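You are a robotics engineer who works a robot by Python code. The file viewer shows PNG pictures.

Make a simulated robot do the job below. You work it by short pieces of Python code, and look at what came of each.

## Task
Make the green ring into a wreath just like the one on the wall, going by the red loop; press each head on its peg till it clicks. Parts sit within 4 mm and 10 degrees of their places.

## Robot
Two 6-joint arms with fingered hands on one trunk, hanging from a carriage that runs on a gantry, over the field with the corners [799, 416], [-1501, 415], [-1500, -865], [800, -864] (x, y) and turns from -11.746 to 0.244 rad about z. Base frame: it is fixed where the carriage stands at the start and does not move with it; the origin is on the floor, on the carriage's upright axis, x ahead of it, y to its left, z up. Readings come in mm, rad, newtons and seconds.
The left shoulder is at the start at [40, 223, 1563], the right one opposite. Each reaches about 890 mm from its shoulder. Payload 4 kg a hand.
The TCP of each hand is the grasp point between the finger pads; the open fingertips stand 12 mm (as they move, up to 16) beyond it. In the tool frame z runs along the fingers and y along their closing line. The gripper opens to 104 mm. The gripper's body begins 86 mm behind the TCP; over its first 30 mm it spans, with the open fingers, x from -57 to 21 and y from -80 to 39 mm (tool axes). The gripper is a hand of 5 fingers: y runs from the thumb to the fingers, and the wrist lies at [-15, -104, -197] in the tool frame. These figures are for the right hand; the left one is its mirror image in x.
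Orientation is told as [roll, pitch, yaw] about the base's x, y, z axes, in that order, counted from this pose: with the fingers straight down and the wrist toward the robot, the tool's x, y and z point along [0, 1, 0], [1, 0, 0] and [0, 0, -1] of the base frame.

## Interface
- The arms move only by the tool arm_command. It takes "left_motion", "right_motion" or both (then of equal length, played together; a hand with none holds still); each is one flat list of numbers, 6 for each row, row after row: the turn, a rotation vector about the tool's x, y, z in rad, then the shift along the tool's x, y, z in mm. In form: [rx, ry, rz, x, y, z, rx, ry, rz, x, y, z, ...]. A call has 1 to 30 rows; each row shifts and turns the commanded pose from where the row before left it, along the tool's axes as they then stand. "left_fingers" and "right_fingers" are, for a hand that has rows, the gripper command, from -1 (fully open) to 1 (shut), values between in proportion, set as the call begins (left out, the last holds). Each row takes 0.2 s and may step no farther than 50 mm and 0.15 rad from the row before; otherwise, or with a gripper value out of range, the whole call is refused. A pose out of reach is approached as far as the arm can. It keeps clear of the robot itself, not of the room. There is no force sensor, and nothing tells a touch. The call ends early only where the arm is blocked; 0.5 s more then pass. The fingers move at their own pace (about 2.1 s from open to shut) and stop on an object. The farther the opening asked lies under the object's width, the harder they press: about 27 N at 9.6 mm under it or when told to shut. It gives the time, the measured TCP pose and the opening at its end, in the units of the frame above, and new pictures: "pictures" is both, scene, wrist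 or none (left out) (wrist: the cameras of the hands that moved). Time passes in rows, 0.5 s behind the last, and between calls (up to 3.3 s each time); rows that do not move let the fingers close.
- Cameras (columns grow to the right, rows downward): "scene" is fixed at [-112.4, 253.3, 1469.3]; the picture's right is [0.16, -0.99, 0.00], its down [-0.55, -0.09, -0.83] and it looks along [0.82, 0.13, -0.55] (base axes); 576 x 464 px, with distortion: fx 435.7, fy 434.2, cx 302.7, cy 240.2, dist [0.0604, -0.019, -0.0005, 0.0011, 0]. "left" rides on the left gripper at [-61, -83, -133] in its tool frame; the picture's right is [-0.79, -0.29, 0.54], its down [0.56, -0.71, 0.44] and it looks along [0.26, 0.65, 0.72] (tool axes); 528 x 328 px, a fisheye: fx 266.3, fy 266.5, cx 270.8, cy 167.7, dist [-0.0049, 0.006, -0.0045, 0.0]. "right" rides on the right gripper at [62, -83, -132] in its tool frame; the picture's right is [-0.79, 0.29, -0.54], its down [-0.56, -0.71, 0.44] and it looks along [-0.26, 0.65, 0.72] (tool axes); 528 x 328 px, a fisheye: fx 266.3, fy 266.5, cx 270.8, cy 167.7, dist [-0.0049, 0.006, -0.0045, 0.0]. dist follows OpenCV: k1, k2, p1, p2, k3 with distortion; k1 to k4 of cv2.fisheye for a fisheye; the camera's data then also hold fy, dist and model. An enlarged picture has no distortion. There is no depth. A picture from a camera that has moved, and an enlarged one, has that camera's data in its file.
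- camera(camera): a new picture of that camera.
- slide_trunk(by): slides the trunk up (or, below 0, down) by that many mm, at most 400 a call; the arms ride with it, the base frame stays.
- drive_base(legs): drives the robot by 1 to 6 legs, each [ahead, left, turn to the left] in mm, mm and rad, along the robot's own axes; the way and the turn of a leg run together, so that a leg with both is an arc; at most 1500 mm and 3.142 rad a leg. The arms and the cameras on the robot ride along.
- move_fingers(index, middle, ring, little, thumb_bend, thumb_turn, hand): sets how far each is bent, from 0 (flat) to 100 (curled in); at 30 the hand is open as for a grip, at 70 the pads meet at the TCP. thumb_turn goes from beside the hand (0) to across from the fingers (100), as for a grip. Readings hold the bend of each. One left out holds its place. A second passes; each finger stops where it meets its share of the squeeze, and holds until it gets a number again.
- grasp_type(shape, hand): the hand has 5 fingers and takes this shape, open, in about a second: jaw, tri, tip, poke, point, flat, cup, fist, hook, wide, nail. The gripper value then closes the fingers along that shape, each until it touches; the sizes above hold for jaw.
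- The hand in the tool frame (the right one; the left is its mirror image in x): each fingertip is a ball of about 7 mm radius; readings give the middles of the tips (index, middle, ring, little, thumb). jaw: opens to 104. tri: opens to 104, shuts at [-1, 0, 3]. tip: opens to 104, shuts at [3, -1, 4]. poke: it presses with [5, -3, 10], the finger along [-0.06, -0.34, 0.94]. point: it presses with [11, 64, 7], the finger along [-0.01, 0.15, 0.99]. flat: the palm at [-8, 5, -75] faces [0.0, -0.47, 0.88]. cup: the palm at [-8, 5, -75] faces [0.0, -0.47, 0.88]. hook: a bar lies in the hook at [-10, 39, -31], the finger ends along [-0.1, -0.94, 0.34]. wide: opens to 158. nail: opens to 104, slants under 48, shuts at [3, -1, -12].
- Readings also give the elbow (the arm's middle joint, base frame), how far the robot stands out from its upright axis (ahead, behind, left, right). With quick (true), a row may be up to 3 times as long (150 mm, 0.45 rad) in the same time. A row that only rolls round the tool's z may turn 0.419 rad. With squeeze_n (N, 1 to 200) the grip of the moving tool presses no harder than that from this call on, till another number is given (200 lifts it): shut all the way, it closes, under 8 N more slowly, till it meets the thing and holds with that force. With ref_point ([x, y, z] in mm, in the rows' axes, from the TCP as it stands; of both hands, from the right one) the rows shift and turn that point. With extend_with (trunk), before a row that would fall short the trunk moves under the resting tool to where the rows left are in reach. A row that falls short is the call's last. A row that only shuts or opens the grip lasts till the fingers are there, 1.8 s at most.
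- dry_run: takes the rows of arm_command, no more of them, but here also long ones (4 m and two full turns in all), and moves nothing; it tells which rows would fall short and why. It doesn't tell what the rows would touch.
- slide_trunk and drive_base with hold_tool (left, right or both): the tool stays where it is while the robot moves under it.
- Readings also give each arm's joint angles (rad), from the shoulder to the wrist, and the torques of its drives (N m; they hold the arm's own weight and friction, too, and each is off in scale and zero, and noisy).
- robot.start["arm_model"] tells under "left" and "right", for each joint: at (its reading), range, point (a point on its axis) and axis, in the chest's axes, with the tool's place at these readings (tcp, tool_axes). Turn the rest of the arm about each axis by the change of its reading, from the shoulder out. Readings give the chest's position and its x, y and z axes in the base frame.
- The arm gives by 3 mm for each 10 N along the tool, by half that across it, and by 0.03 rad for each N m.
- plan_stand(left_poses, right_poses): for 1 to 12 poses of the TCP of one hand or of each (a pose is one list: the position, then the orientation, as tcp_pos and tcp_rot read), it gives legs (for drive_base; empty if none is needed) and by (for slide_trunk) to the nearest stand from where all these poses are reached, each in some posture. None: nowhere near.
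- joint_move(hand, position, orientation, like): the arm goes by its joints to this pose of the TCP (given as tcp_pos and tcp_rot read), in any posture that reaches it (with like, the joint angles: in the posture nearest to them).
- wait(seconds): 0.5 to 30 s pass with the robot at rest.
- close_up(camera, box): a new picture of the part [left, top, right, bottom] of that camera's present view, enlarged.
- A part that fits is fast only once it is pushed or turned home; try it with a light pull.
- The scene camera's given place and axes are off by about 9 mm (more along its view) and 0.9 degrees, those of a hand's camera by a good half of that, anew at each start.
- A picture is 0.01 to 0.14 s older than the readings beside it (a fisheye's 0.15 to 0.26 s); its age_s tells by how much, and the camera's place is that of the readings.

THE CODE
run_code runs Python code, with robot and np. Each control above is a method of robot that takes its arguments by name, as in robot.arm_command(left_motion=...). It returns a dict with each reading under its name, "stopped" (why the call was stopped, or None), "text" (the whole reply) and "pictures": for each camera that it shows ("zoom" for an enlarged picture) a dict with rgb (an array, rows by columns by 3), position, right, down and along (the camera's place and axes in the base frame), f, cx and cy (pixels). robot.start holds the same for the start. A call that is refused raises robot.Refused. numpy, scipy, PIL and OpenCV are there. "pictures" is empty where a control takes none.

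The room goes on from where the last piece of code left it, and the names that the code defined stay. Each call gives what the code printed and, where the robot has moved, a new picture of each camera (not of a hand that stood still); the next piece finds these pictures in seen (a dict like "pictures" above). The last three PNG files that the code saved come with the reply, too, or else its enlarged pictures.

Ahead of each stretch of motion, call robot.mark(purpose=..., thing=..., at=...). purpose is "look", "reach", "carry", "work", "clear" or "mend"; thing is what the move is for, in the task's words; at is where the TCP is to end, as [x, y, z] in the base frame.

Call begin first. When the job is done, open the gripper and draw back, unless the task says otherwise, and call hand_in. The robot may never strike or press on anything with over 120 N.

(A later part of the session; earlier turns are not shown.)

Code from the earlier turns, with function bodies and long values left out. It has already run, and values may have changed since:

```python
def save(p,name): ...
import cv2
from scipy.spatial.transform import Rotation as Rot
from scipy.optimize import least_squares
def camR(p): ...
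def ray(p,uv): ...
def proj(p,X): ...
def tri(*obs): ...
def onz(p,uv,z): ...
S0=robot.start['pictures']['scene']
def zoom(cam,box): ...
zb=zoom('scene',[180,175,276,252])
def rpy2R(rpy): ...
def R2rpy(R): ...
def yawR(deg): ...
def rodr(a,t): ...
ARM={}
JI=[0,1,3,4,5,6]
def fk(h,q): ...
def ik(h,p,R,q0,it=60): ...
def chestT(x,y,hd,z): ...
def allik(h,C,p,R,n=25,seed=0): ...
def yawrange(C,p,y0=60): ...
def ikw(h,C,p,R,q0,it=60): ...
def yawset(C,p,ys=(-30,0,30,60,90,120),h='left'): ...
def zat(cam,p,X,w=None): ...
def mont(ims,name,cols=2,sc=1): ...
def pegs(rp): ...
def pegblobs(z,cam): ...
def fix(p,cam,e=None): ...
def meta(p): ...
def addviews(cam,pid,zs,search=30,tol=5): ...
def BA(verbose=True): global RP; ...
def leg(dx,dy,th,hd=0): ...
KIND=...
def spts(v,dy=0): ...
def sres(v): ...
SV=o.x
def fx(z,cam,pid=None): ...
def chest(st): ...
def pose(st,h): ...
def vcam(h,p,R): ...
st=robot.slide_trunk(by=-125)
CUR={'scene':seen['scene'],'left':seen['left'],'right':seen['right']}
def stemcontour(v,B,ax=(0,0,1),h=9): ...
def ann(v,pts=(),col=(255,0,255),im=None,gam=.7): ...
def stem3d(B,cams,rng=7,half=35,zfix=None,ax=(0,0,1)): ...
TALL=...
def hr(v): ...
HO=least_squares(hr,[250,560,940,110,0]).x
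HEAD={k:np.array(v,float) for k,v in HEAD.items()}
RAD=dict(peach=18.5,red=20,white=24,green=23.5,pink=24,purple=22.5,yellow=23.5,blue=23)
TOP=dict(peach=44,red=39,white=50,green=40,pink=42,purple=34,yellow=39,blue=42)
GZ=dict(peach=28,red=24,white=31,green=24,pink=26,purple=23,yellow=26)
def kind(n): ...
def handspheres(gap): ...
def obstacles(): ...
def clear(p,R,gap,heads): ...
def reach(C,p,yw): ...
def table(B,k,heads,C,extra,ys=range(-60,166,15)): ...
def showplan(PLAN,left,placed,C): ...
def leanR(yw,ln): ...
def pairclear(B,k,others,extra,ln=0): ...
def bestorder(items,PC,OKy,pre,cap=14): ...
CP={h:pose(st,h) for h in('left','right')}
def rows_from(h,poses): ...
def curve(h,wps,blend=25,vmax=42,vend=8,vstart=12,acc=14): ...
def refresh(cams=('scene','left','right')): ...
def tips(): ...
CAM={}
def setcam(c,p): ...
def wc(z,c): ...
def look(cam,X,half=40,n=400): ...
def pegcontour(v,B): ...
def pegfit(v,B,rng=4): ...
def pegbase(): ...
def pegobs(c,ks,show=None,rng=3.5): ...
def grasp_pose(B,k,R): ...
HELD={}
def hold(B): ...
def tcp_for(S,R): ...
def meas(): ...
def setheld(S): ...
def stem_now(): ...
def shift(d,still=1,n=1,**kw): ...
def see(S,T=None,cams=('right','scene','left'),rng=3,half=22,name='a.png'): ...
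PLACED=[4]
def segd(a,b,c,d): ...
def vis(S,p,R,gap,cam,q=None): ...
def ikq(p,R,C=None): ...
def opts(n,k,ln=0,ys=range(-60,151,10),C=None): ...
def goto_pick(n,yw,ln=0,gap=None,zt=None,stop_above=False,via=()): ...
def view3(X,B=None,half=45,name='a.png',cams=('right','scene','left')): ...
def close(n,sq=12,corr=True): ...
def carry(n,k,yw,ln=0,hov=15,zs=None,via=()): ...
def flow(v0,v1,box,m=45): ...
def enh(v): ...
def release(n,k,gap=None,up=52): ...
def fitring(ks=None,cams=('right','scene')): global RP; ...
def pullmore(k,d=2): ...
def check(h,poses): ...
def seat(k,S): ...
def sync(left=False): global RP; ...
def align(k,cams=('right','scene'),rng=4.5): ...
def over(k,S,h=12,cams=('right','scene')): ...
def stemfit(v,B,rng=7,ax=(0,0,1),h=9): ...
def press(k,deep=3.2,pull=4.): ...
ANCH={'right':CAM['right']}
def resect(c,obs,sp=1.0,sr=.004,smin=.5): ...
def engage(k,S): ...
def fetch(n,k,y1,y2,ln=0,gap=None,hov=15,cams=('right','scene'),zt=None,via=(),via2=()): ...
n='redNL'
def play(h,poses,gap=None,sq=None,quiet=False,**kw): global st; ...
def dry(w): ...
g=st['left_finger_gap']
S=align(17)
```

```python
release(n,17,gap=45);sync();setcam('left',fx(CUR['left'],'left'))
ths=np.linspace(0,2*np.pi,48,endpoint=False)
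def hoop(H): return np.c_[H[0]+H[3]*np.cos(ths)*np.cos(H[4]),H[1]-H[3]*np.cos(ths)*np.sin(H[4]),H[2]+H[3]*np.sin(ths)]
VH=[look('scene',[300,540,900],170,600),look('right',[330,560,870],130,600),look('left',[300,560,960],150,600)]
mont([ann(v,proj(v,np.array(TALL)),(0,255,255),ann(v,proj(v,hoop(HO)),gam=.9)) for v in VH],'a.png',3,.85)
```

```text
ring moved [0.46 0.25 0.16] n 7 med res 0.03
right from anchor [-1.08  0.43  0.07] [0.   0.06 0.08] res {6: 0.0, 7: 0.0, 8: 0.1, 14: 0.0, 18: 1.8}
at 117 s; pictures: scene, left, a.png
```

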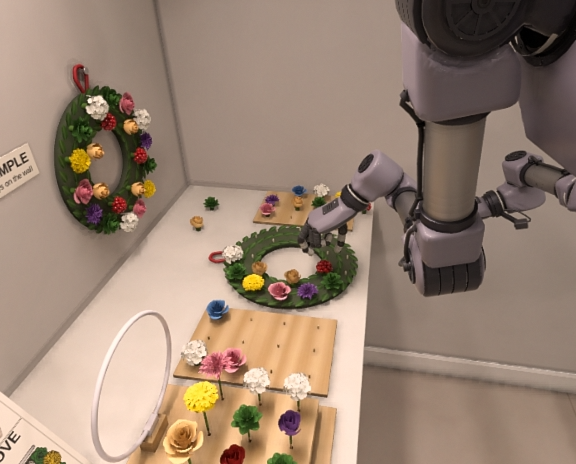

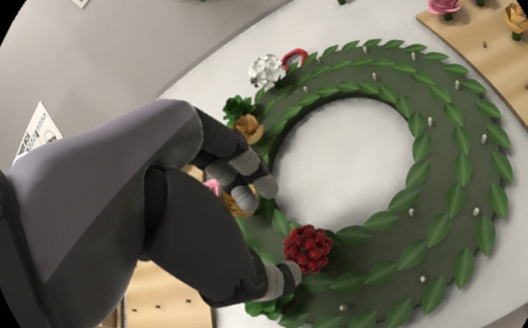

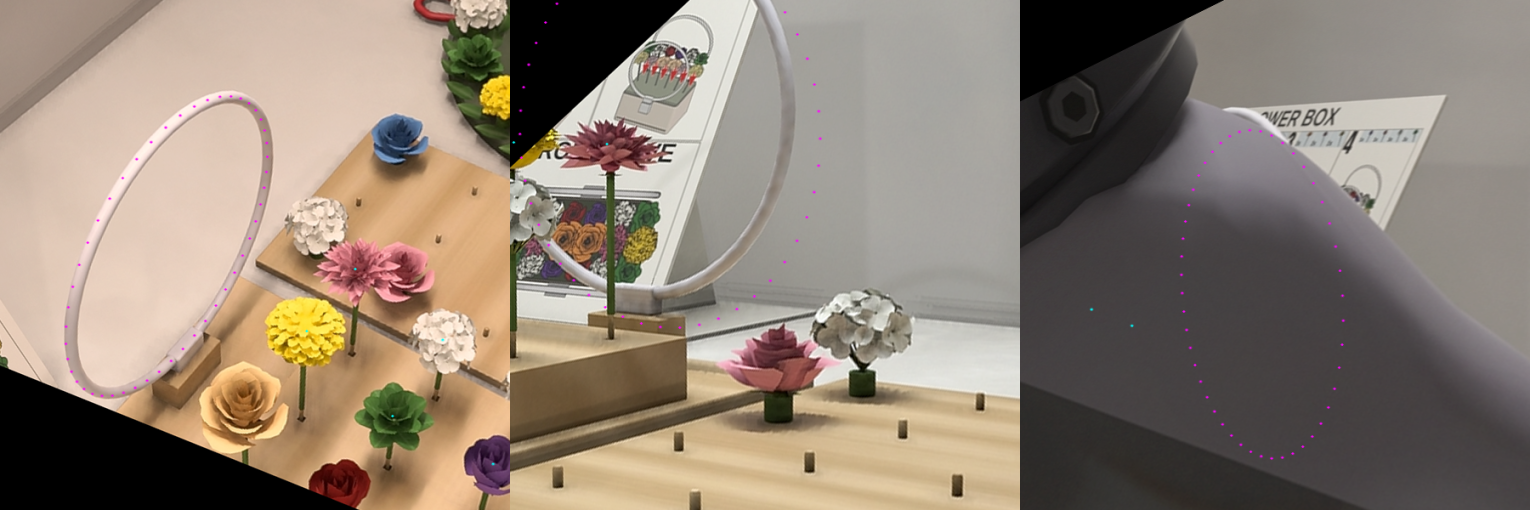

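```python
hp_r=(np.array([(768,10),(784,60),(788,110),(778,180),(760,225),(735,258),(700,282),(665,292),(600,283),(565,262)])-[510,0])/.85
hp_s=np.array([(230,97),(262,125),(268,170),(250,250),(215,315),(150,378),(105,393),(75,365),(72,310),(95,230),(140,155),(190,110)])/.85
def hr2(H):
    nn=np.array([np.sin(H[4]),np.cos(H[4]),0]);r=[]
    for v,u in((VH[0],hp_s),(VH[1],hp_r)):
        d=ray(v,u);t=((H[:3]-v['position'])@nn)/(d@nn);r+=list(np.linalg.norm(v['position']+d*t[:,None]-H[:3],axis=1)-H[3])
    return r
o=least_squares(hr2,HO);HO=o.x;print(HO,np.abs(o.fun).max())
TALL[0]=tri((VH[0],np.array((355,270))/.85),(VH[1],np.array((103,148))/.85))[0];print(TALL[0])
OB=np.vstack([obstacles(),np.c_[spts(SV,-5),np.full(21,30)]])
ys=list(range(15,166,15));print('     ',ys)
for m in('whiteN','pinkN2'):
  for ln in(0,10,15,20,25):
    L=[]
    for y in ys:
        R=leanR(y,ln);p=HEAD[m]+[0,0,GZ[kind(m)]]-4*R[:,2];oth=[(kind(a),b) for a,b in HEAD.items() if a!=m]
        c=np.array([clear(p+d,R,58,oth) for d in([0,0,0],[0,0,11],-R[:,2]*25+[0,0,11],-R[:,2]*50+[0,0,11])]).min(0)
        L.append('%3d/%2d%s'%(c[0],c[1],' ' if ikq(p,R) is not None else 'x'))
    print(m,ln,' '.join(L))
for ln in(10,20):opts('whiteN',6,ln,ys=range(-10,71,10));opts('pinkN2',7,ln,ys=range(-60,121,10))
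```

```text
[245.22 559.49 943.65 100.76   0.02] 4.160237283127401
[307.23 468.44 925.34]
      [15, 30, 45, 60, 75, 90, 105, 120, 135, 150, 165]
whiteN 0 -35/40x -21/31x -18/21  -10/13  -11/ 7  -11/ 4  -15/ 6   -8/13   -1/21   -7/30   -4/31 
whiteN 10 -16/38x  -3/28    0/19    3/12    2/ 6    1/ 4   -2/ 7   -7/13   -1/21    3/30   -4/38 
whiteN 15  -5/36x   4/27   10/18    8/11    7/ 5    6/ 4    1/ 7   -2/13   -1/21    4/30    0/40 
whiteN 20   4/35   10/25   15/16   12/ 9   12/ 5   11/ 4    6/ 7    1/13    0/21    3/30    3/40 
whiteN 25   0/33   10/24   19/15   16/ 8   16/ 5   15/ 4   10/ 7    5/13    3/21    4/30    6/40 
pinkN2 0  -4/16x  -7/13x  -8/ 9   -1/ 1    2/-1    6/ 0    5/-1   -1/ 1   -1/ 8    6/18   10/29 
pinkN2 10   0/24x   2/20    9/12   17/ 3   19/ 0   18/ 0   17/-2   10/ 0    7/ 5   10/15   16/26 
pinkN2 15   2/28    8/21   18/12   26/ 5   24/ 0   24/ 0   23/-2   17/-1   12/ 4   12/13   17/24 
pinkN2 20   4/31   15/21   27/13   32/ 6   29/ 0   28/ 0   27/-2   21/-2   17/ 2   16/10   18/21x
pinkN2 25  -1/31   23/22   36/13   35/ 6   33/ 1   32/ 0   31/-3   25/-3   21/ 0   20/ 8x  15/18x
yaw    -10   0  10  20  30  40  50  60  70 
pick    31x 38x 41x 34x 28x 22x 17x 12   8 
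tall   -45 -28 -21 -12  -3  -1   2   5   4 
place    1   5  10  15  16  10   4  -1  -5 
scene    2   0   0   4   8  12  16  20  24 
yaw    -60 -50 -40 -30 -20 -10   0  10  20  30  40  50  60  70  80  90 100 110 120 
pick    12x 18x 24x 28x 27x 27x 26x 25x 23x 20x 15x  9   4   1   0   0   0  -1   0 
tall   -39 -39 -28 -11  -4  -4  -4  -1   0   2   6  12  17  20  21  21  22  18  13 
place   28  25  24  25  27  31  36  42  47  49  47  47  45  44  42  39  34  30  27 
scene  -44 -39 -29 -15   2   0  -4  -2   1   6  10  14  18  21  24  25  22  18  14 
yaw    -10   0  10  20  30  40  50  60  70 
pick    28x 35x 38x 31x 25x 19  14  10   7 
tall   -27 -19  -2   5  10  17  16  15  14 
place    1   5  10  15  16  10x  4x  0x -4 
scene    2   0   0   4   8  12  16  20  24 
yaw    -60 -50 -40 -30 -20 -10   0  10  20  30  40  50  60  70  80  90 100 110 120 
pick    13x 19x 24x 30x 34x 35x 34x 32x 28x 21  16  10   7   3   0   0   0  -2  -1 
tall   -39 -30 -23 -15 -11 -13  -4   0   9  15  23  31  33  32  32  32  32  30  25 
place   26  24  24  25  28  33  37  42  47  53  58  57  56  51  45  39  34  30  28x
scene  -44 -29  -9   8   3   0  -4  -2   1   6  10  14  18  21  24  26  23  19  15
at 117 s; pictures: none, as the robot has not moved
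```

```python
n='whiteN';PB=pegbase()
for ln in(18,20):
  for y in(15,20,25,30):
    R=leanR(y,ln);q=ikq(PB[6]+[0,0,36],R);print(ln,y,None if q is None else q,dry([(np.array([600,420,900.]),leanR(45,ln)),(np.array([600,420,900.]),R),(PB[6]+[0,0,88],R),(PB[6]+[0,0,30],R)])[:110])
for ln in(15,):
  for y in(-30,-10,10,30,50):
    R=leanR(y,ln);q=ikq(PB[7]+[0,0,36],R);print('p7',ln,y,None if q is None else q,dry([(np.array([600,420,900.]),leanR(45,ln)),(np.array([600,420,900.]),R),(PB[7]+[0,0,88],R),(PB[7]+[0,0,26],R)])[:110])
```

```text
18 15 [-0.17 -0.23  0.    1.55 -0.65 -0.78  0.17] left hand would fall short: row 3, 4 (row 3: the arm would meet the robot's body; short by 27.0 mm and 0.0 rad
18 20 [-0.15 -0.24  0.    1.52 -0.73 -0.81  0.3 ] left hand would fall short: row 3, 4 (row 3: the arm would meet the robot's body; short by 34.0 mm and 0.0 rad
18 25 [-0.14 -0.25  0.    1.49 -0.81 -0.84  0.42] left hand would fall short: row 3, 4 (row 3: the arm would meet the robot's body; short by 39.0 mm and 0.0 rad
18 30 [-0.12 -0.26  0.    1.46 -0.87 -0.88  0.53] left hand would fall short: row 3, 4 (row 3: the arm would meet the robot's body; short by 47.0 mm and 0.0 rad
20 15 [-0.16 -0.24  0.    1.53 -0.71 -0.77  0.19] left hand would fall short: row 3, 4 (row 3: the arm would meet the robot's body; short by 34.0 mm and 0.0 rad
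20 20 [-0.15 -0.25  0.    1.5  -0.79 -0.8   0.32] left hand would fall short: row 3, 4 (row 3: the arm would meet the robot's body; short by 39.0 mm and 0.0 rad
20 25 [-0.13 -0.26  0.    1.47 -0.86 -0.84  0.44] left hand would fall short: row 3, 4 (row 3: the arm would meet the robot's body; short by 47.0 mm and 0.0 rad
20 30 [-0.11 -0.27  0.    1.44 -0.92 -0.89  0.54] left hand would fall short: row 3, 4 (row 3: the arm would meet the robot's body; short by 51.0 mm and 0.0 rad
p7 15 -30 [ 0.   -0.01  0.    1.57  0.29 -0.94 -0.91] every row is in reach
p7 15 -10 [-0.02 -0.12  0.    1.53 -0.09 -0.82 -0.47] every row is in reach
p7 15 10 [ 0.   -0.19  0.    1.42 -0.5  -0.79  0.06] left hand would fall short: row 3, 4 (row 3: the arm would meet the robot's body; short by 14.0 mm and 0.0 rad
p7 15 30 [ 0.06 -0.24  0.    1.29 -0.81 -0.89  0.56] left hand would fall short: row 3, 4 (row 3: the arm would meet the robot's body; short by 48.0 mm and 0.0 rad
p7 15 50 [ 0.15 -0.26  0.    1.15 -0.97 -1.08  0.96] left hand would fall short: row 3, 4 (row 3: the arm would meet the robot's body; short by 68.0 mm and 0.0 rad
at 117 s; pictures: scene
```

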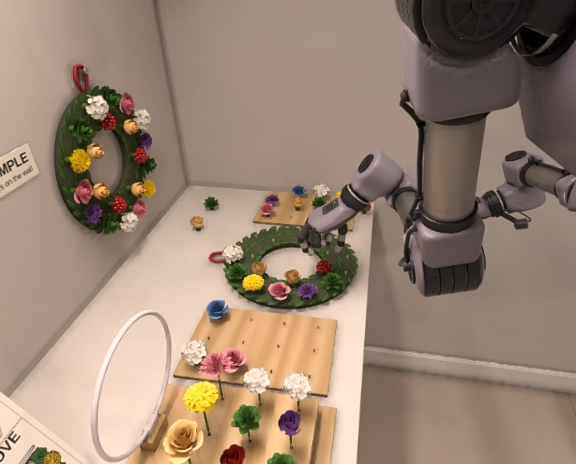

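```python
FAR=dict(pinkF=(954,545,806),purpleF=(1017,543,806),peachF=(1003,463,806),blueF=(1072,470,806),whiteF=(1079,400,806),greenF=(1018,400,806),yellowF=(1059,331,806),redF=(970,327,806),redFL=(1032,263,797.6))
s0=wc(S0,'scene');FAR['greenL']=onz(wc(zb,'scene'),(192,204),797.6);FAR['peachL']=onz(wc(zb,'scene'),(111,329),797.6);ims=[]
for m,p in FAR.items():
    p=np.array(p,float);v=look('scene',p+[0,0,16],32,300);uv,ct,s=stemfit(v,p,6);X=onz(v,uv+[0,-.3/v['mm']],p[2]);print(m,X,round(s,2));ims.append(ann(v,ct[::2]));FAR[m]=X
mont(ims,'a.png',6,.85)
```

```text
pinkF [952.86 543.23 806.  ] 0.77
purpleF [1016.46  543.07  806.  ] 0.31
peachF [1003.04  462.24  806.  ] 0.94
blueF [1076.41  470.9   806.  ] 0.11
whiteF [1074.98  405.47  806.  ] 0.36
greenF [1030.31  408.04  806.  ] 0.26
yellowF [1059.78  336.35  806.  ] 0.03
redF [965.94 325.57 806.  ] 0.02
redFL [1031.31  262.69  797.6 ] 0.82
greenL [978.19 724.19 797.6 ] 0.81
peachL [858.05 722.43 797.6 ] 0.92
at 117 s; pictures: a.png
```

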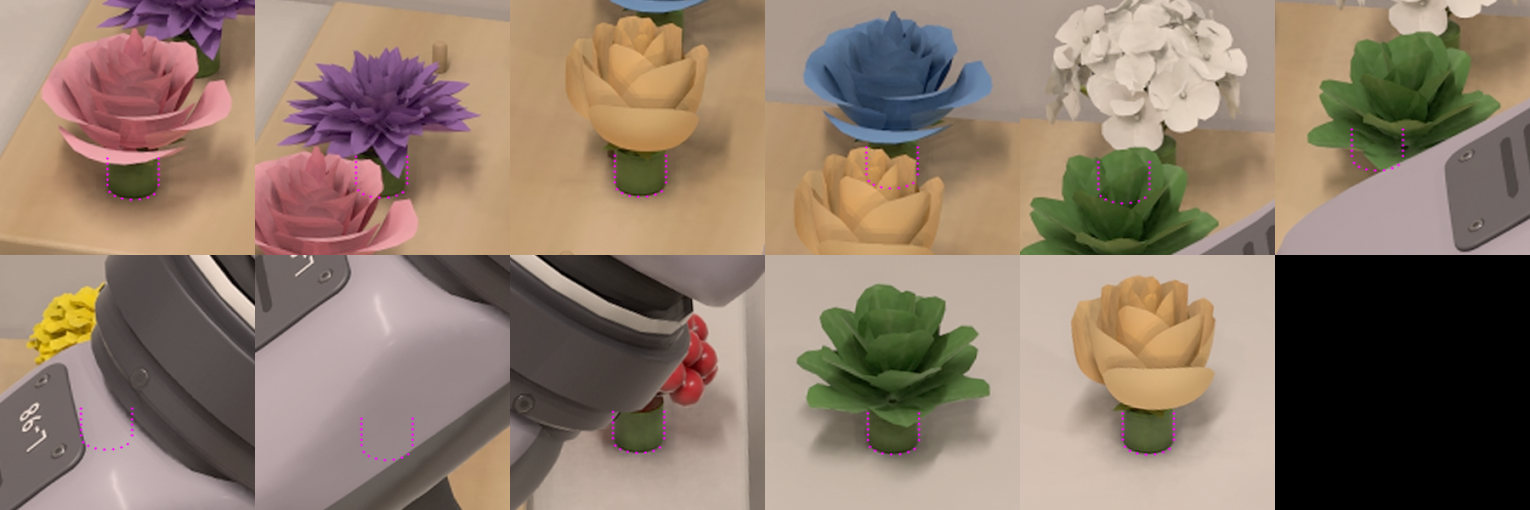

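```python
FAR.update(blueF=(1078,471,806),whiteF=(1079,400,806),greenF=(1017,400,806),yellowF=(1059,331,806),redF=(970,326,806));FAR={k:np.array(v,float) for k,v in FAR.items()}
def j2min(q): return np.interp(q[0],[-1.1,-.9,-.3,.3,.8],[-.06,-.11,-.19,-.21,-.3])
def ikq(p,R,C=None):
    C=C or chest(st);hd=np.arctan2(C[1][1,0],C[1][0,0]);rg=ARM['left']['rng'];yw=np.arctan2(R[1,1],R[0,1])
    q,ok=ikw('left',C,p,R,[-0.17,0.4,0,1.69,0,-1.01,yw-hd],30)
    return q if ok and np.minimum(q-rg[:,0],rg[:,1]-q)[JI].min()>.06 and q[5]<-.25 and q[1]>j2min(q)+.03 and q[3]>.3 else None
need=[(HEAD['whiteN']+[0,0,37],45,20),(HEAD['whiteN']+[20,0,95],45,20),(HEAD['pinkN2']+[0,0,30],55,15),(HEAD['pinkN2']+[15,0,90],55,15),(PB[6]+[0,0,35],25,20),(PB[6]+[0,0,88],25,20),(PB[7]+[0,0,28],60,15),(PB[7]+[0,0,80],60,15),(PB[7]+[0,0,80],90,15)]
for x,y,hd in[(342,-110,.197),(342,-130,.197),(380,-120,.197),(342,-80,.08),(342,-60,0),(380,-80,.05)]:
    C=chestT(x,y,hd,1437.6);print((x,y,hd),[None if (q:=ikq(p,leanR(yw,ln),C)) is None else (round(float(q[1]),2),round(float(q[5]),1)) for p,yw,ln in need])
```

```text
(342, -110, 0.197) [(0.76, -0.6), (0.99, -0.7), (0.62, -0.8), (0.82, -0.9), (-0.07, -0.9), (-0.09, -1.0), (-0.12, -1.1), (-0.13, -1.3), (-0.13, -1.6)]
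(342, -130, 0.197) [(0.78, -0.6), (1.02, -0.7), (0.66, -0.7), (0.88, -0.9), (-0.03, -0.9), (-0.04, -1.0), (-0.08, -1.1), (-0.09, -1.3), (-0.09, -1.5)]
(380, -120, 0.197) [(0.81, -0.5), (1.1, -0.7), (0.68, -0.7), (0.93, -0.9), (-0.03, -0.9), (-0.05, -1.0), (-0.09, -1.2), (-0.11, -1.3), (-0.11, -1.6)]
(342, -80, 0.08) [(0.77, -0.6), None, (0.6, -0.8), (0.81, -1.0), (-0.05, -0.9), (-0.07, -1.1), (-0.08, -1.2), (-0.09, -1.4), (-0.08, -1.6)]
(342, -60, 0) [(0.74, -0.7), None, (0.56, -0.8), None, (-0.04, -1.0), (-0.05, -1.1), (-0.06, -1.3), (-0.07, -1.4), (-0.05, -1.7)]
(380, -80, 0.05) [(0.78, -0.6), None, (0.62, -0.8), None, (-0.02, -0.9), (-0.03, -1.1), (-0.06, -1.3), (-0.07, -1.4), (-0.06, -1.7)]
at 117 s; pictures: none, as the robot has not moved
```

```python
robot.mark(purpose='reach',thing='white head',at=[float(x) for x in HEAD['whiteN']+[0,0,37]])
c0=chest(st)[0];st=robot.drive_base(legs=[leg(0,-85,0,.197)],hold_tool='left');print(st['stopped'],st['time'],st['left_tcp_pos'],st['left_tcp_rot'],st['chest position'],st['right_tcp_pos'],st['right_tcp_rot'])
CP['left']=(meas()[0],yawR(np.degrees(st['left_tcp_rot'][2])));OFF=np.zeros(3)
R=leanR(45,20);g=grasp_pose(HEAD[n],'white',R);pre=g+[0,0,11]-R[:,2]*48
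oth=[(kind(a),b) for a,b in HEAD.items() if a!=n]+[(KIND[j],pegbase()[j]) for j in PLACED]
ps=curve('left',[(pre+[70,-25,5],leanR(50,18)),(pre,R)],blend=20,vend=6);print(check('left',ps),np.array([clear(p,R_,60,oth+[('white',HEAD[n])]) for p,R_ in ps]).min(0))
```

```text
None 119.2 [694.0, 346.6, 893.7] [0.002, 0.001, 1.743] [341.8, -117.6, 1438.8] [810.1, -3.0, 864.2] [-0.001, -0.486, 1.748]
ok rows 11 margin 0.23 j6 0.74 dq 0.14 arm 103 [25.34 32.6 ]
at 119 s; pictures: scene, right
```

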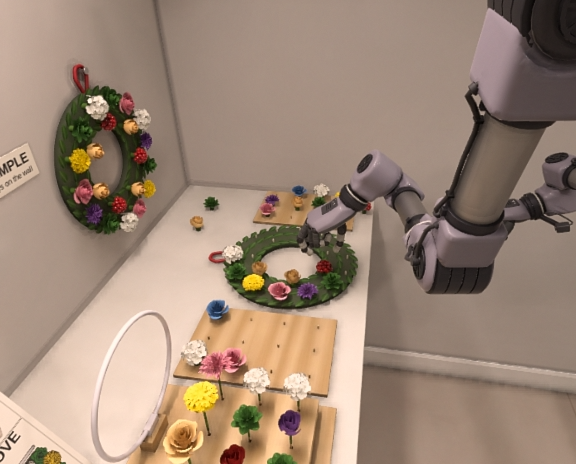

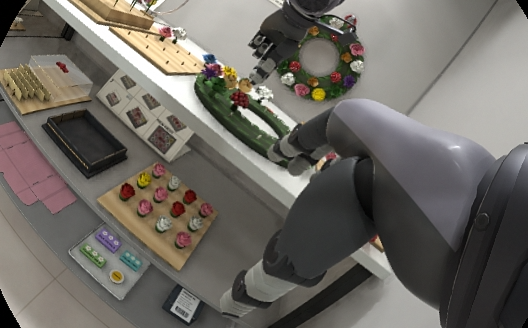

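```python
play('left',ps+[ps[-1]],gap=58)
refresh(('right',));ANCH['right']=(CAM['right'][0]+(chest(st)[0]-c0)*[1,1,0],CAM['right'][1]);CAM['right']=ANCH['right'];sync()
def spheres_on(v,gap,im=None):
    p,R=meas();Sp=handspheres(gap);c=p+Sp[:,:3]@R.T;im=ann(v,[],gam=.8) if im is None else im
    for x,u,r in zip(c,proj(v,c),Sp[:,3]):cv2.circle(im,(int(u[0]),int(u[1])),int(r*v['f']/np.linalg.norm(x-v['position'])),(0,255,255),1)
    return im
VH=[look(c,[380,540,910],130,600) for c in('right','scene')];mont([ann(v,proj(v,hoop(HO)),im=spheres_on(v,58)) for v in VH],'a.png')
```

```text
t 122.3 tcp [411.2 533.8 900.1] err [ 0.61 -1.17  1.41] [-0.33 -0.17  0.15] gap 57.3 chest z 1438.8
ring moved [ 0.06  0.05 -0.01] n 7 med res 0.04
right from anchor [ 0.34  0.16 -0.07] [ 0.   -0.07 -0.04] res {6: 0.0, 7: 0.0, 14: 0.0, 20: 0.0}
at 122 s; pictures: scene, left, a.png
```

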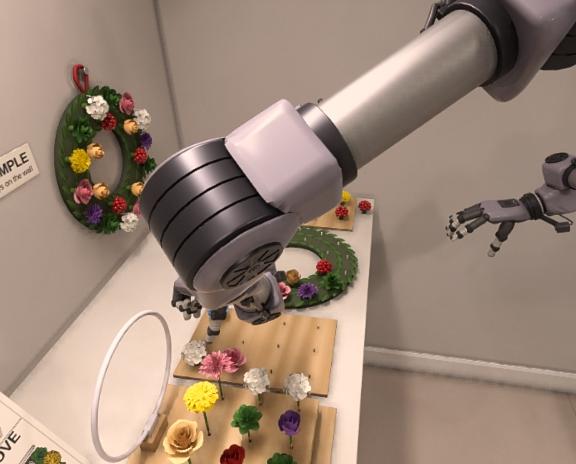

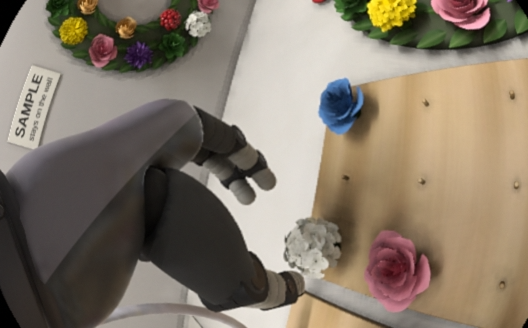

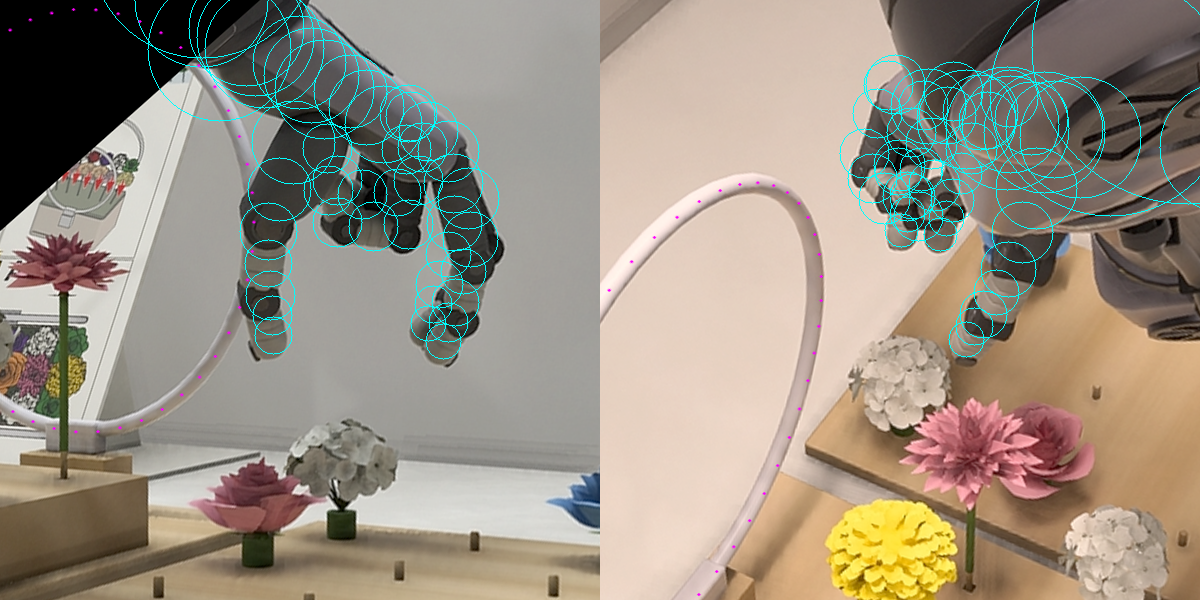

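```python
OFF=np.array([.2,-.3,.4]);g=grasp_pose(HEAD[n],'white',R)
ps=curve('left',[(g+[0,0,9],R),(g,R)],blend=8,vend=4,vstart=8,vmax=20);print(check('left',ps),np.array([clear(p,R_,58,oth) for p,R_ in ps]).min(0),min(clear(p,R_,58,[('white',HEAD[n])])[1] for p,R_ in ps))
play('left',ps+[ps[-1]]);close(n);view3(HEAD[n]+[0,0,30],HEAD[n],half=60)
```

```text
ok rows 4 margin 0.28 j6 0.58 dq 0.09 arm 46 [17.27 16.39] 4.529479643827436
t 123.7 tcp [399.3 545.4 841.5] err [ 0.52 -1.48 -0.69] [-0.33 -0.17  0.15] gap 57.3 chest z 1438.8
t 125.2 tcp [399.6 545.4 841.7] err [ 0.82 -1.48 -0.49] [-0.33 -0.17  0.15] gap 40.7 chest z 1438.8
[[-7.7, 27.9, 3.4], [9.1, 28.1, 4.3], [-0.4, -30.2, 2.5]]
at 125 s; pictures: scene, left, a.png
```

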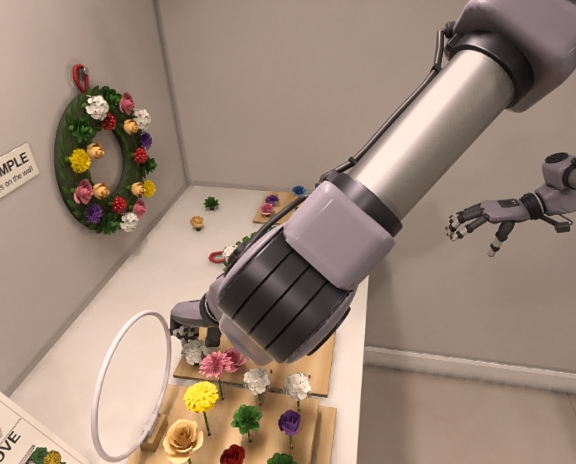

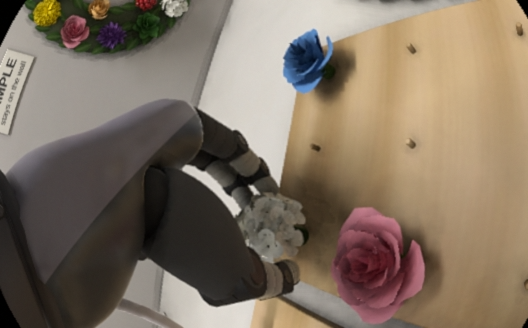

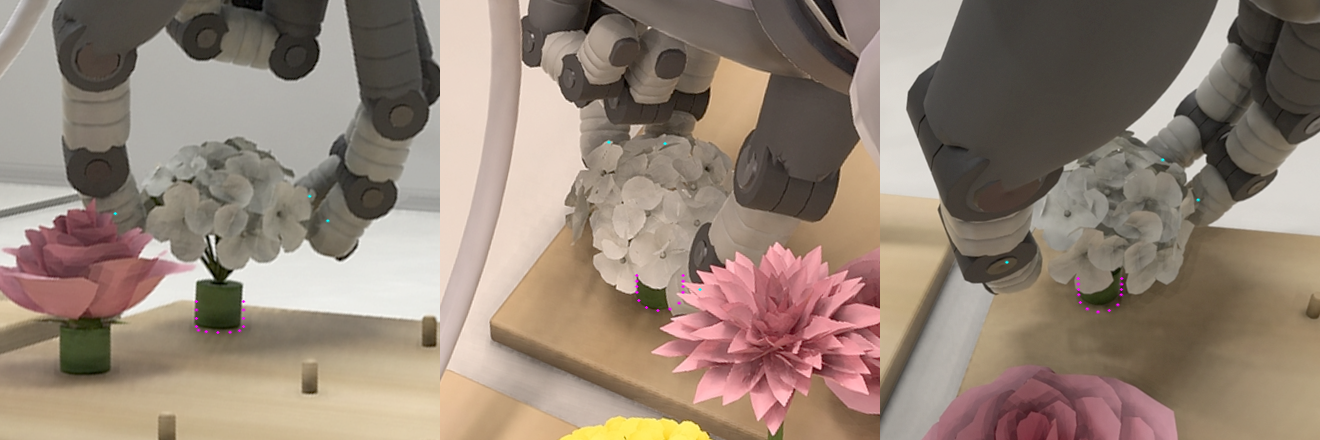

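```python
def carry(n,k,yw,ln=0,hov=15,zs=None,via=(),out=None):
    kd=kind(n);T=pegbase()[k];R=leanR(yw,ln);p0,R0_=CP['left'];s0=stem_now();err=OFF*[1,1,0]
    oth=[(kind(a),b) for a,b in HEAD.items() if a!=n]+[(KIND[j],pegbase()[j]) for j in PLACED]
    def stemclear(ps):
        d=99
        for p,R_ in ps:
            s=p+R_@HELD['s']
            for k2,b in oth:
                dh=np.hypot(*(s-b)[:2])-RAD[k2];dv=s[2]-b[2]-TOP[k2]
                d=min(d,max(dh-6.5,dv),max(dh-RAD[kd],dv+12))
        return d
    for z in ([zs] if zs else range(845,890,5)):
        w=[(p0+[0,0,z-s0[2]],R0_)] if out is None else [(p0+[0,0,24],R0_),(p0+[out[0],out[1],z-s0[2]],R0_)]
        w+=[(tcp_for([x,y,z],leanR(a,ln)),leanR(a,ln)) for x,y,a in via]+[(tcp_for([T[0],T[1],max(z,T[2]+hov+8)],R)-err,R),(tcp_for(T+[0,0,hov],R)-err,R)]
        ps=curve('left',w,blend=13,vend=5,vstart=6);fine=curve('left',w,blend=13,vend=3,vstart=3,vmax=42,acc=.3)
        sc=stemclear(fine);cl=np.array([clear(p,R_,2*RAD[kd]-2,oth) for p,R_ in fine]).min(0)
        if sc>5 and cl[1]>3:break
    c=check('left',ps);print(c,'z',z,'clear',cl,round(sc,1));assert c.startswith('ok') and cl[0]>4 and cl[1]>1 and sc>3
    robot.mark(purpose='carry',thing=kd+' head',at=[float(x) for x in tcp_for(T,R)]);play('left',ps+[ps[-1]]*2)
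setheld(HEAD[n]+[0,0,.7]);carry(n,6,27,20,hov=15,out=(45,-20));sync();S=align(6)
```

```text
ok rows 14 margin 0.32 j6 0.61 dq 0.17 arm 56 z 865 clear [16.32 19.98] 9.2
t 128.8 tcp [705.9 290.  864. ] err [-0.24  1.02 -0.01] [-0.23 -0.18  0.22] gap 41.9 chest z 1438.8
ring moved [-0.09 -0.06  0.02] n 8 med res 0.04
right from anchor [0.14 0.35 0.08] [-0.   -0.05 -0.03] res {6: 0.0, 7: 0.1, 20: 0.0}
   right stem [-1.15 -0.25] 0.91 peg [-0.02 -0.02] 0.73
   scene stem [ 0.75 -0.2 ] 0.64 peg [0.02 0.18] 0.68
stem-peg [-1.32  0.63 15.91] vs reading [-0.93 -0.76  0.92] res [ 0.1  -0.08 -0.01  0.24]
at 129 s; pictures: scene, left, a.png
```

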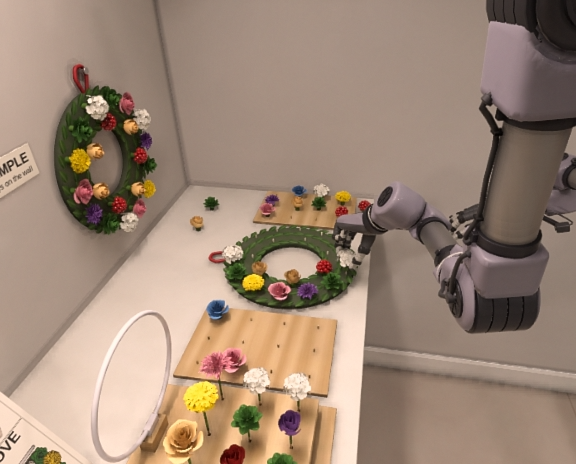

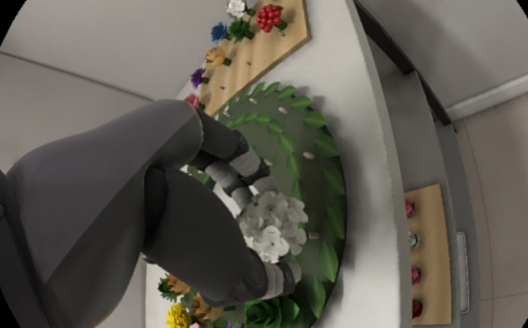

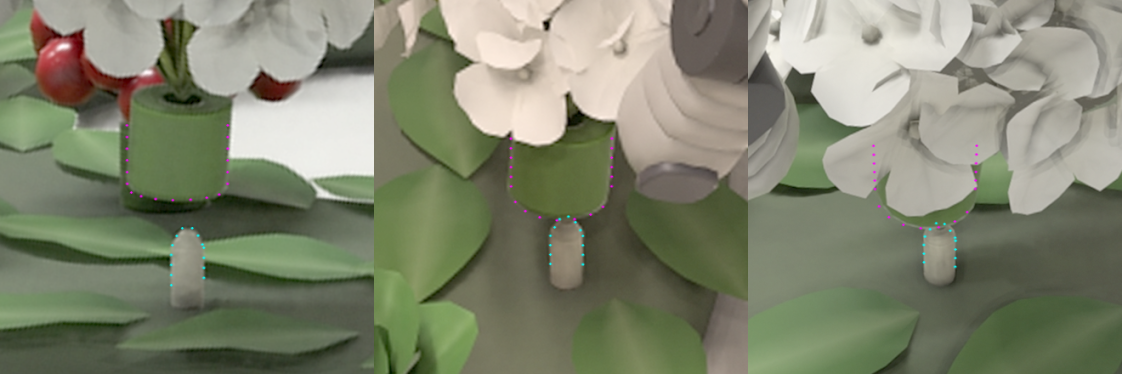

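```python
def upright(k,S,ax,h=13,cams=('right','scene')):
    setheld(S);ax=np.array([ax[0],ax[1],1.]);ax/=np.linalg.norm(ax);rv=np.cross(ax,[0,0,1]);p,R=CP['left'];e=meas()[0]-p
    R2=Rot.from_rotvec(rv).as_matrix()@R;p2=pegbase()[k]+[0,0,h]-R2@HELD['s']-e;Rm=Rot.from_rotvec(rv/2).as_matrix()@R
    play('left',[((p+p2)/2,Rm),(p2,R2),(p2,R2),(p2,R2)]);sync('left' in cams);return align(k,cams,3)
S=upright(6,S,(.06,-.04))
```

```text
t 129.9 tcp [705.8 289.1 861.8] err [ 0.38 -0.61  0.56] [-0.28 -0.13  0.26] gap 41.9 chest z 1438.8
ring moved [ 0.03  0.06 -0.02] n 7 med res 0.04
right from anchor [0.2  0.23 0.14] [-0.02 -0.06 -0.05] res {6: 0.0, 7: 0.1, 20: 0.0}
   right stem [-0.15  0.5 ] 0.82 peg [-0.02  0.02] 0.66
   scene stem [-2.15  0.95] 0.59 peg [0.14 2.1 ] 0.59
stem-peg [ 0.21  0.42 13.01] vs reading [-0.44  2.12 -0.57] res [ 0.02 -0.06  0.12  0.02]
at 130 s; pictures: scene, left, a.png
```

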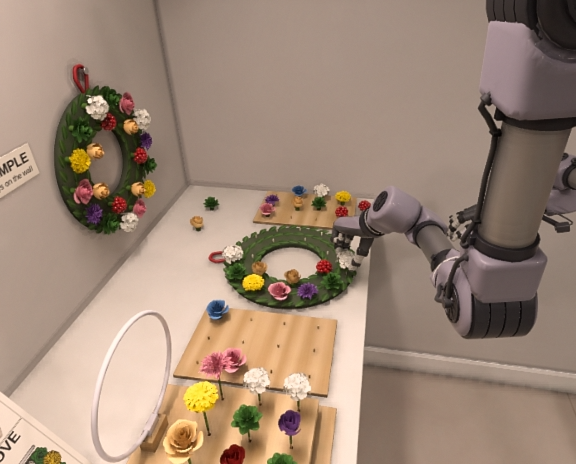

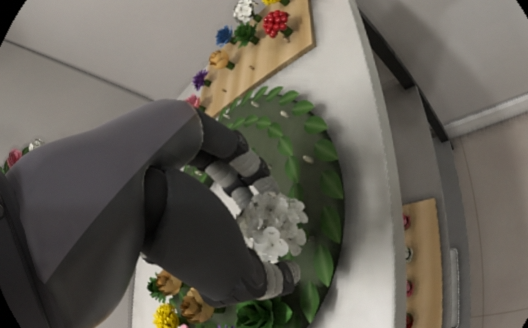

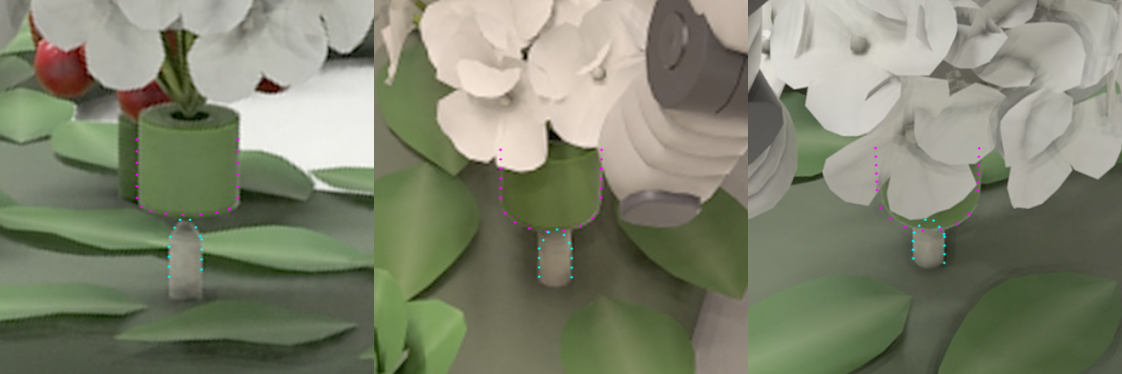

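```python
seat(6,S)
```

```text
t 130.9 tcp [706.4 290.8 852.6] err [ 1.19  1.51 -0.13] [-0.15 -0.13  0.2 ] gap 41.9 chest z 1438.8
engage: give [ 0.81  2.12 -0.69] stem [0.81 2.12 3.81] dtq [ 0.84 -0.44 -0.46]
t 131.8 tcp [705.2 290.8 848.6] err [-0.01  1.51  2.88] [ 0.06 -0.15  0.21] gap 41.2 chest z 1438.9
pressed: stem [-0.39  2.12 -0.19] dtq [-1.83 -0.1  -1.46]
t 132.7 tcp [705.6 289.6 850.7] err [ 0.39  0.31 -2.22] [-0.17 -0.08  0.26] gap 41.2 chest z 1438.8
pulled: stem [0.01 0.92 1.91]
stem moved (array([-0.4, -3.7]), 0.75) ring moved (array([-0.1, -3.3]), 0.76) scene ring (array([ 1.3, -2.5]), 0.95)
at 133 s; pictures: scene, left, b.png
```

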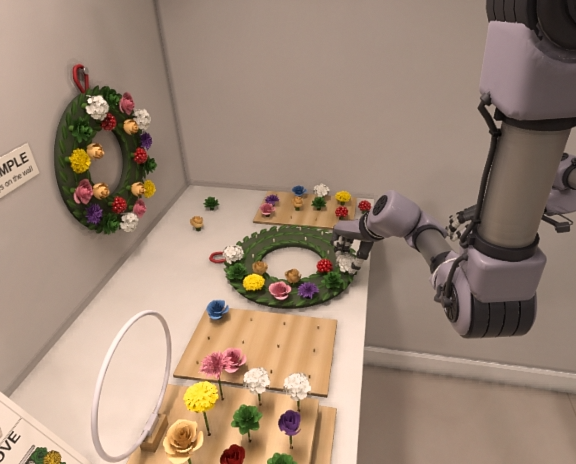

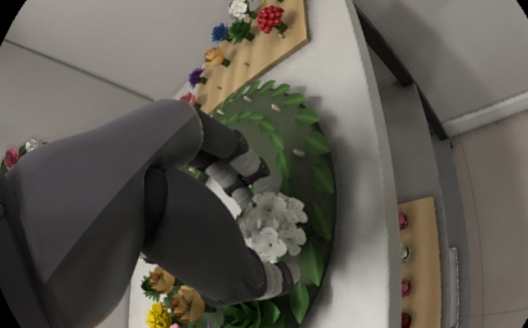

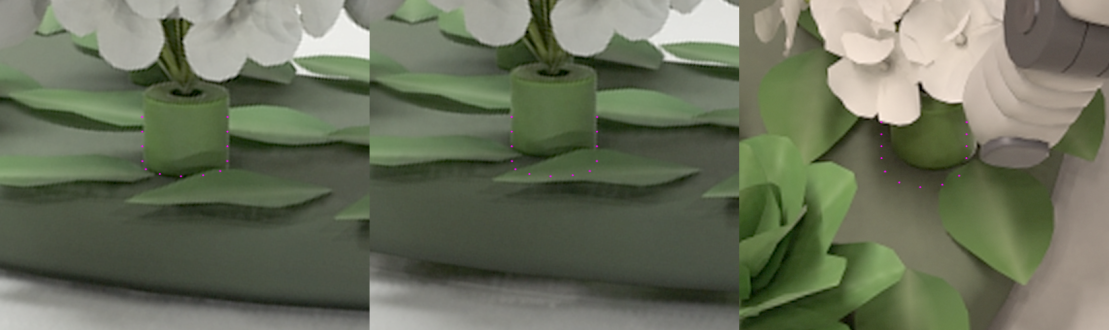

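```python
release(n,6,gap=55);n='pinkN2';opts(n,7,10,ys=range(30,131,10));obs,ims=stem3d(HEAD[n],['right'],3);print(HEAD[n]);mont(ims,'a.png',1)
```

```text
yaw     30  40  50  60  70  80  90 100 110 120 130 
pick    73x 71x 71x 72  74  78  83  89  95  99  99 
tall     2   6  12  17  20  21  21  22  18  13   9 
place    5  11  17  22  22  21  21  19  18  14   8 
scene    6  10  14  18  21  24  25  22  18  14  10 
   right off [-0.5   0.05] score 1.11
[397.8 475.8 806. ]
at 134 s; pictures: scene, left, a.png
```

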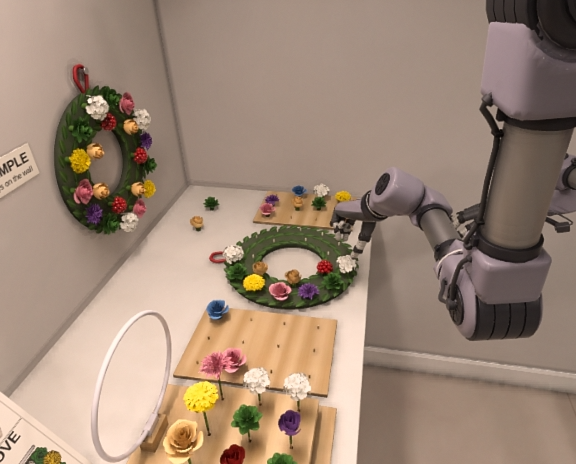

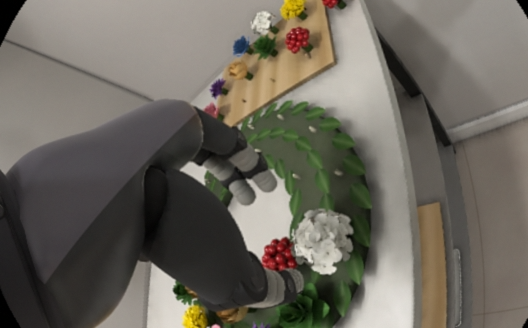

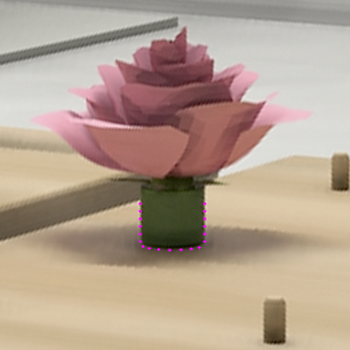

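```python
OFF=np.array([.3,.3,-.2]);HEAD[n]=np.array([397.6,475.8,806]);GZ['pink']=27;R=leanR(75,10);g=grasp_pose(HEAD[n],'pink',R)
goto_pick(n,75,10,gap=60,zt=g[2]+26,via=[(g+[45,-8,64],R)]);close(n);view3(HEAD[n]+[0,0,25],HEAD[n],name='b.png');assert 38<st['left_finger_gap']<47
setheld(HEAD[n]+[0,0,.7]);carry(n,7,70,10,hov=15,out=(40,-10));sync();S=align(7)
```

```text
ok rows 12 margin 0.37 j6 0.97 dq 0.19 arm 80 clear [19.13 29.85] own 6.0
t 137.2 tcp [397.4 476.8 836.4] err [-1.15  1.22 -0.65] [-0.38  0.13  0.  ] gap 58.6 chest z 1438.8
t 138.3 tcp [398.3 476.6 838.1] err [-1.27  1.67  0.73] [-0.31 -0.07  0.06] gap 45.7 chest z 1438.8
[[-8.1, 28.8, 4.4], [9.8, 28.8, 3.3], [0.3, -29.8, 2.9]]
ok rows 15 margin 0.29 j6 1.00 dq 0.13 arm 90 z 870 clear [19.81 28.45] 5.9
t 141.8 tcp [770.4 292.4 861.1] err [ 1.49 -0.11  0.69] [ 0.02 -0.28  0.3 ] gap 42.3 chest z 1438.8
ring moved [-0.3  -1.61 -0.05] n 7 med res 0.03
right from anchor [0.13 0.22 0.34] [-0.03 -0.03 -0.05] res {7: 0.1, 14: 0.0, 20: 0.0}
   right stem [-0.7 -2.4] 1.11 peg [0.02 0.02] 0.71
   scene stem [-1.1  -0.35] 0.44 peg [ 2.06 -1.14] 0.4
stem-peg [ 0.85  2.29 17.66] vs reading [-0.75  1.06  1.98] res [-0.02  0.29  0.01 -0.2 ]
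at 142 s; pictures: scene, left, b.png, a.png
```

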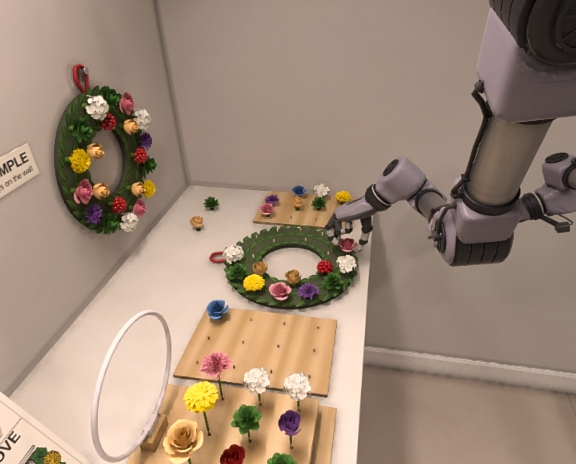

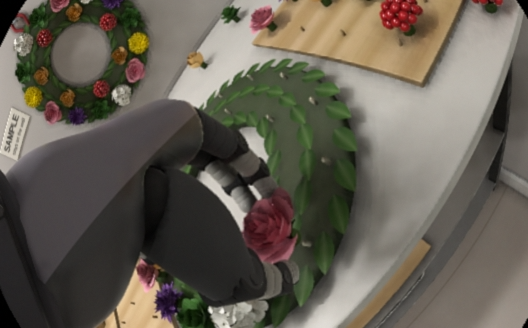

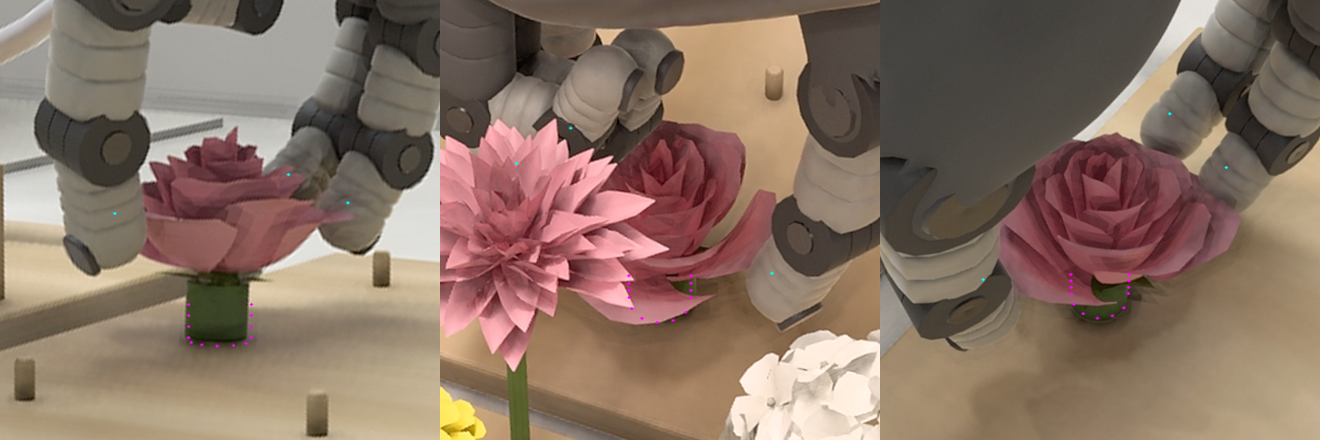

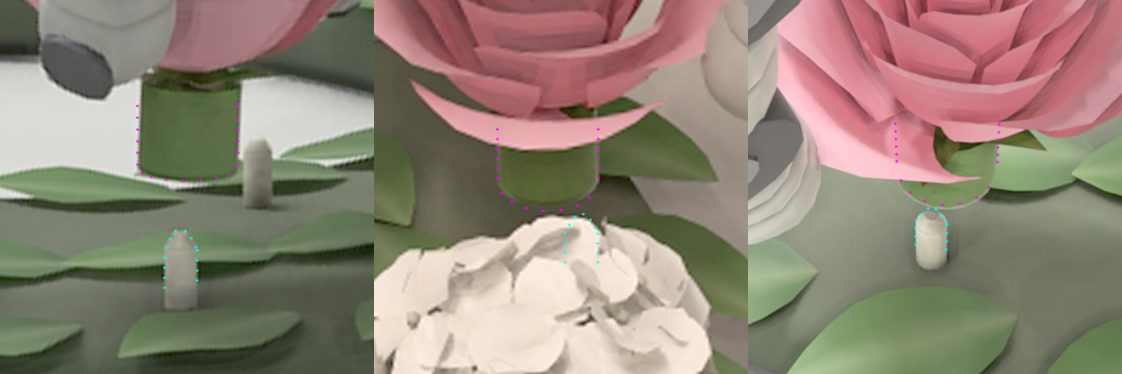

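```python
seat(7,S+[.1,0,.3])
```

```text
t 143.3 tcp [769.  290.2 849.1] err [ 1.04 -0.02  2.15] [-0.05 -0.32  0.07] gap 42.3 chest z 1438.8
engage: give [-0.45  0.09  1.46] stem [-0.45  0.09  5.96] dtq [ 0.54 -0.06 -0.97]
t 144.1 tcp [769.5 291.7 843.4] err [1.54 1.48 5.62] [ 0.22 -0.42  0.24] gap 42.5 chest z 1439.0
pressed: stem [0.05 1.59 0.26] dtq [-4.32 -0.18 -3.4 ]
t 145.0 tcp [767.7 290.2 844.3] err [-0.26 -0.02 -0.68] [ 0.17 -0.21  0.02] gap 41.2 chest z 1438.7
pulled: stem [-1.75  0.09  1.16]
stem moved (array([-1. , -0.3]), 0.86) ring moved (array([-0.8, -0.3]), 0.98) scene ring (array([0.1, 0.8]), 0.99)
at 145 s; pictures: scene, left, b.png
```

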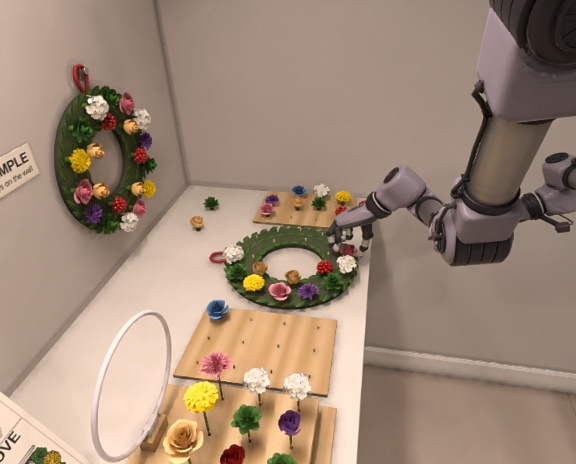

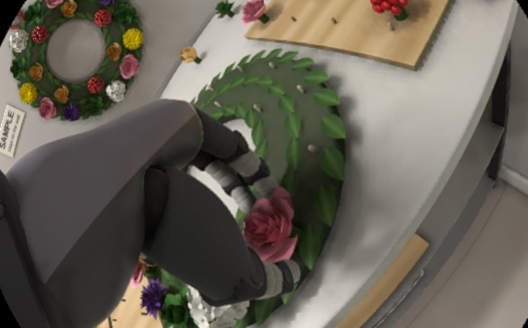

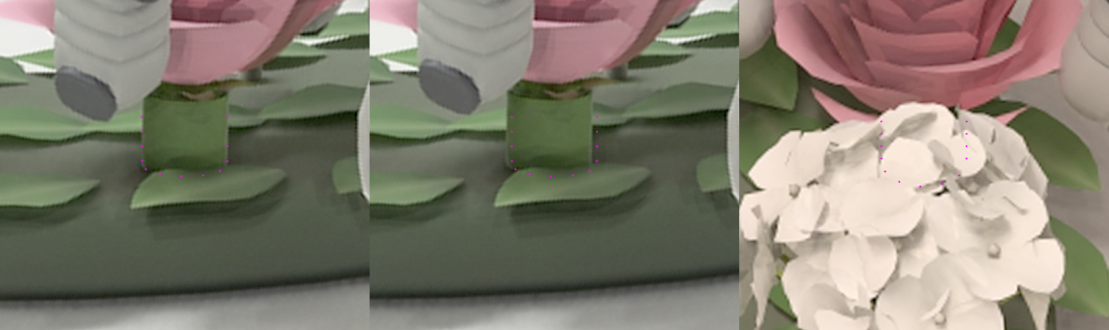

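```python
def press(k,deep=3.2,pull=4.2):
    T=pegbase()[k];p,R=CP['left'];h=4.5;q0=np.array(st['left_joint torques'])
    play('left',[(p+[0,0,z-h],R) for z in(2,-1,-deep,-deep)]);dq=np.array(st['left_joint torques'])-q0;print('pressed: stem',stem_now()-T,'dtq',dq[[0,1,3]])
    v0=look('right',T+[0,0,3],28,560);s0=look('scene',T+[0,0,3],28,560)
    play('left',[(p+[.4,.5,z-h],R) for z in(1,pull,pull,pull)]);print('pulled: stem',stem_now()-T)
    v1=look('right',T+[0,0,3],28,560);s1=look('scene',T+[0,0,3],28,560)
    print('stem moved',flow(v0,v1,(205,150,355,270)),'ring moved',flow(v0,v1,(50,350,510,510)),'scene ring',flow(s0,s1,(50,400,510,510)))
    mont([ann(v,stemcontour(v,T)[0][::3],gam=.6)[60:] for v in(v0,v1,s1)],'b.png',3,.66);HELD['down']=p+[.5,.7,-h-.3]
pullmore(7,2.5)
```

```text
t 145.8 tcp [768.3 291.  847.2] err [ 0.34  0.78 -0.28] [ 0.15 -0.27  0.02] gap 41.2 chest z 1438.8
pulled: stem [-1.15  0.89  4.06]
ring moved (array([ 0.1, -2.7]), 0.8) scene ring (array([-0.6, -2.5]), 0.96)
at 146 s; pictures: scene, left, b.png
```

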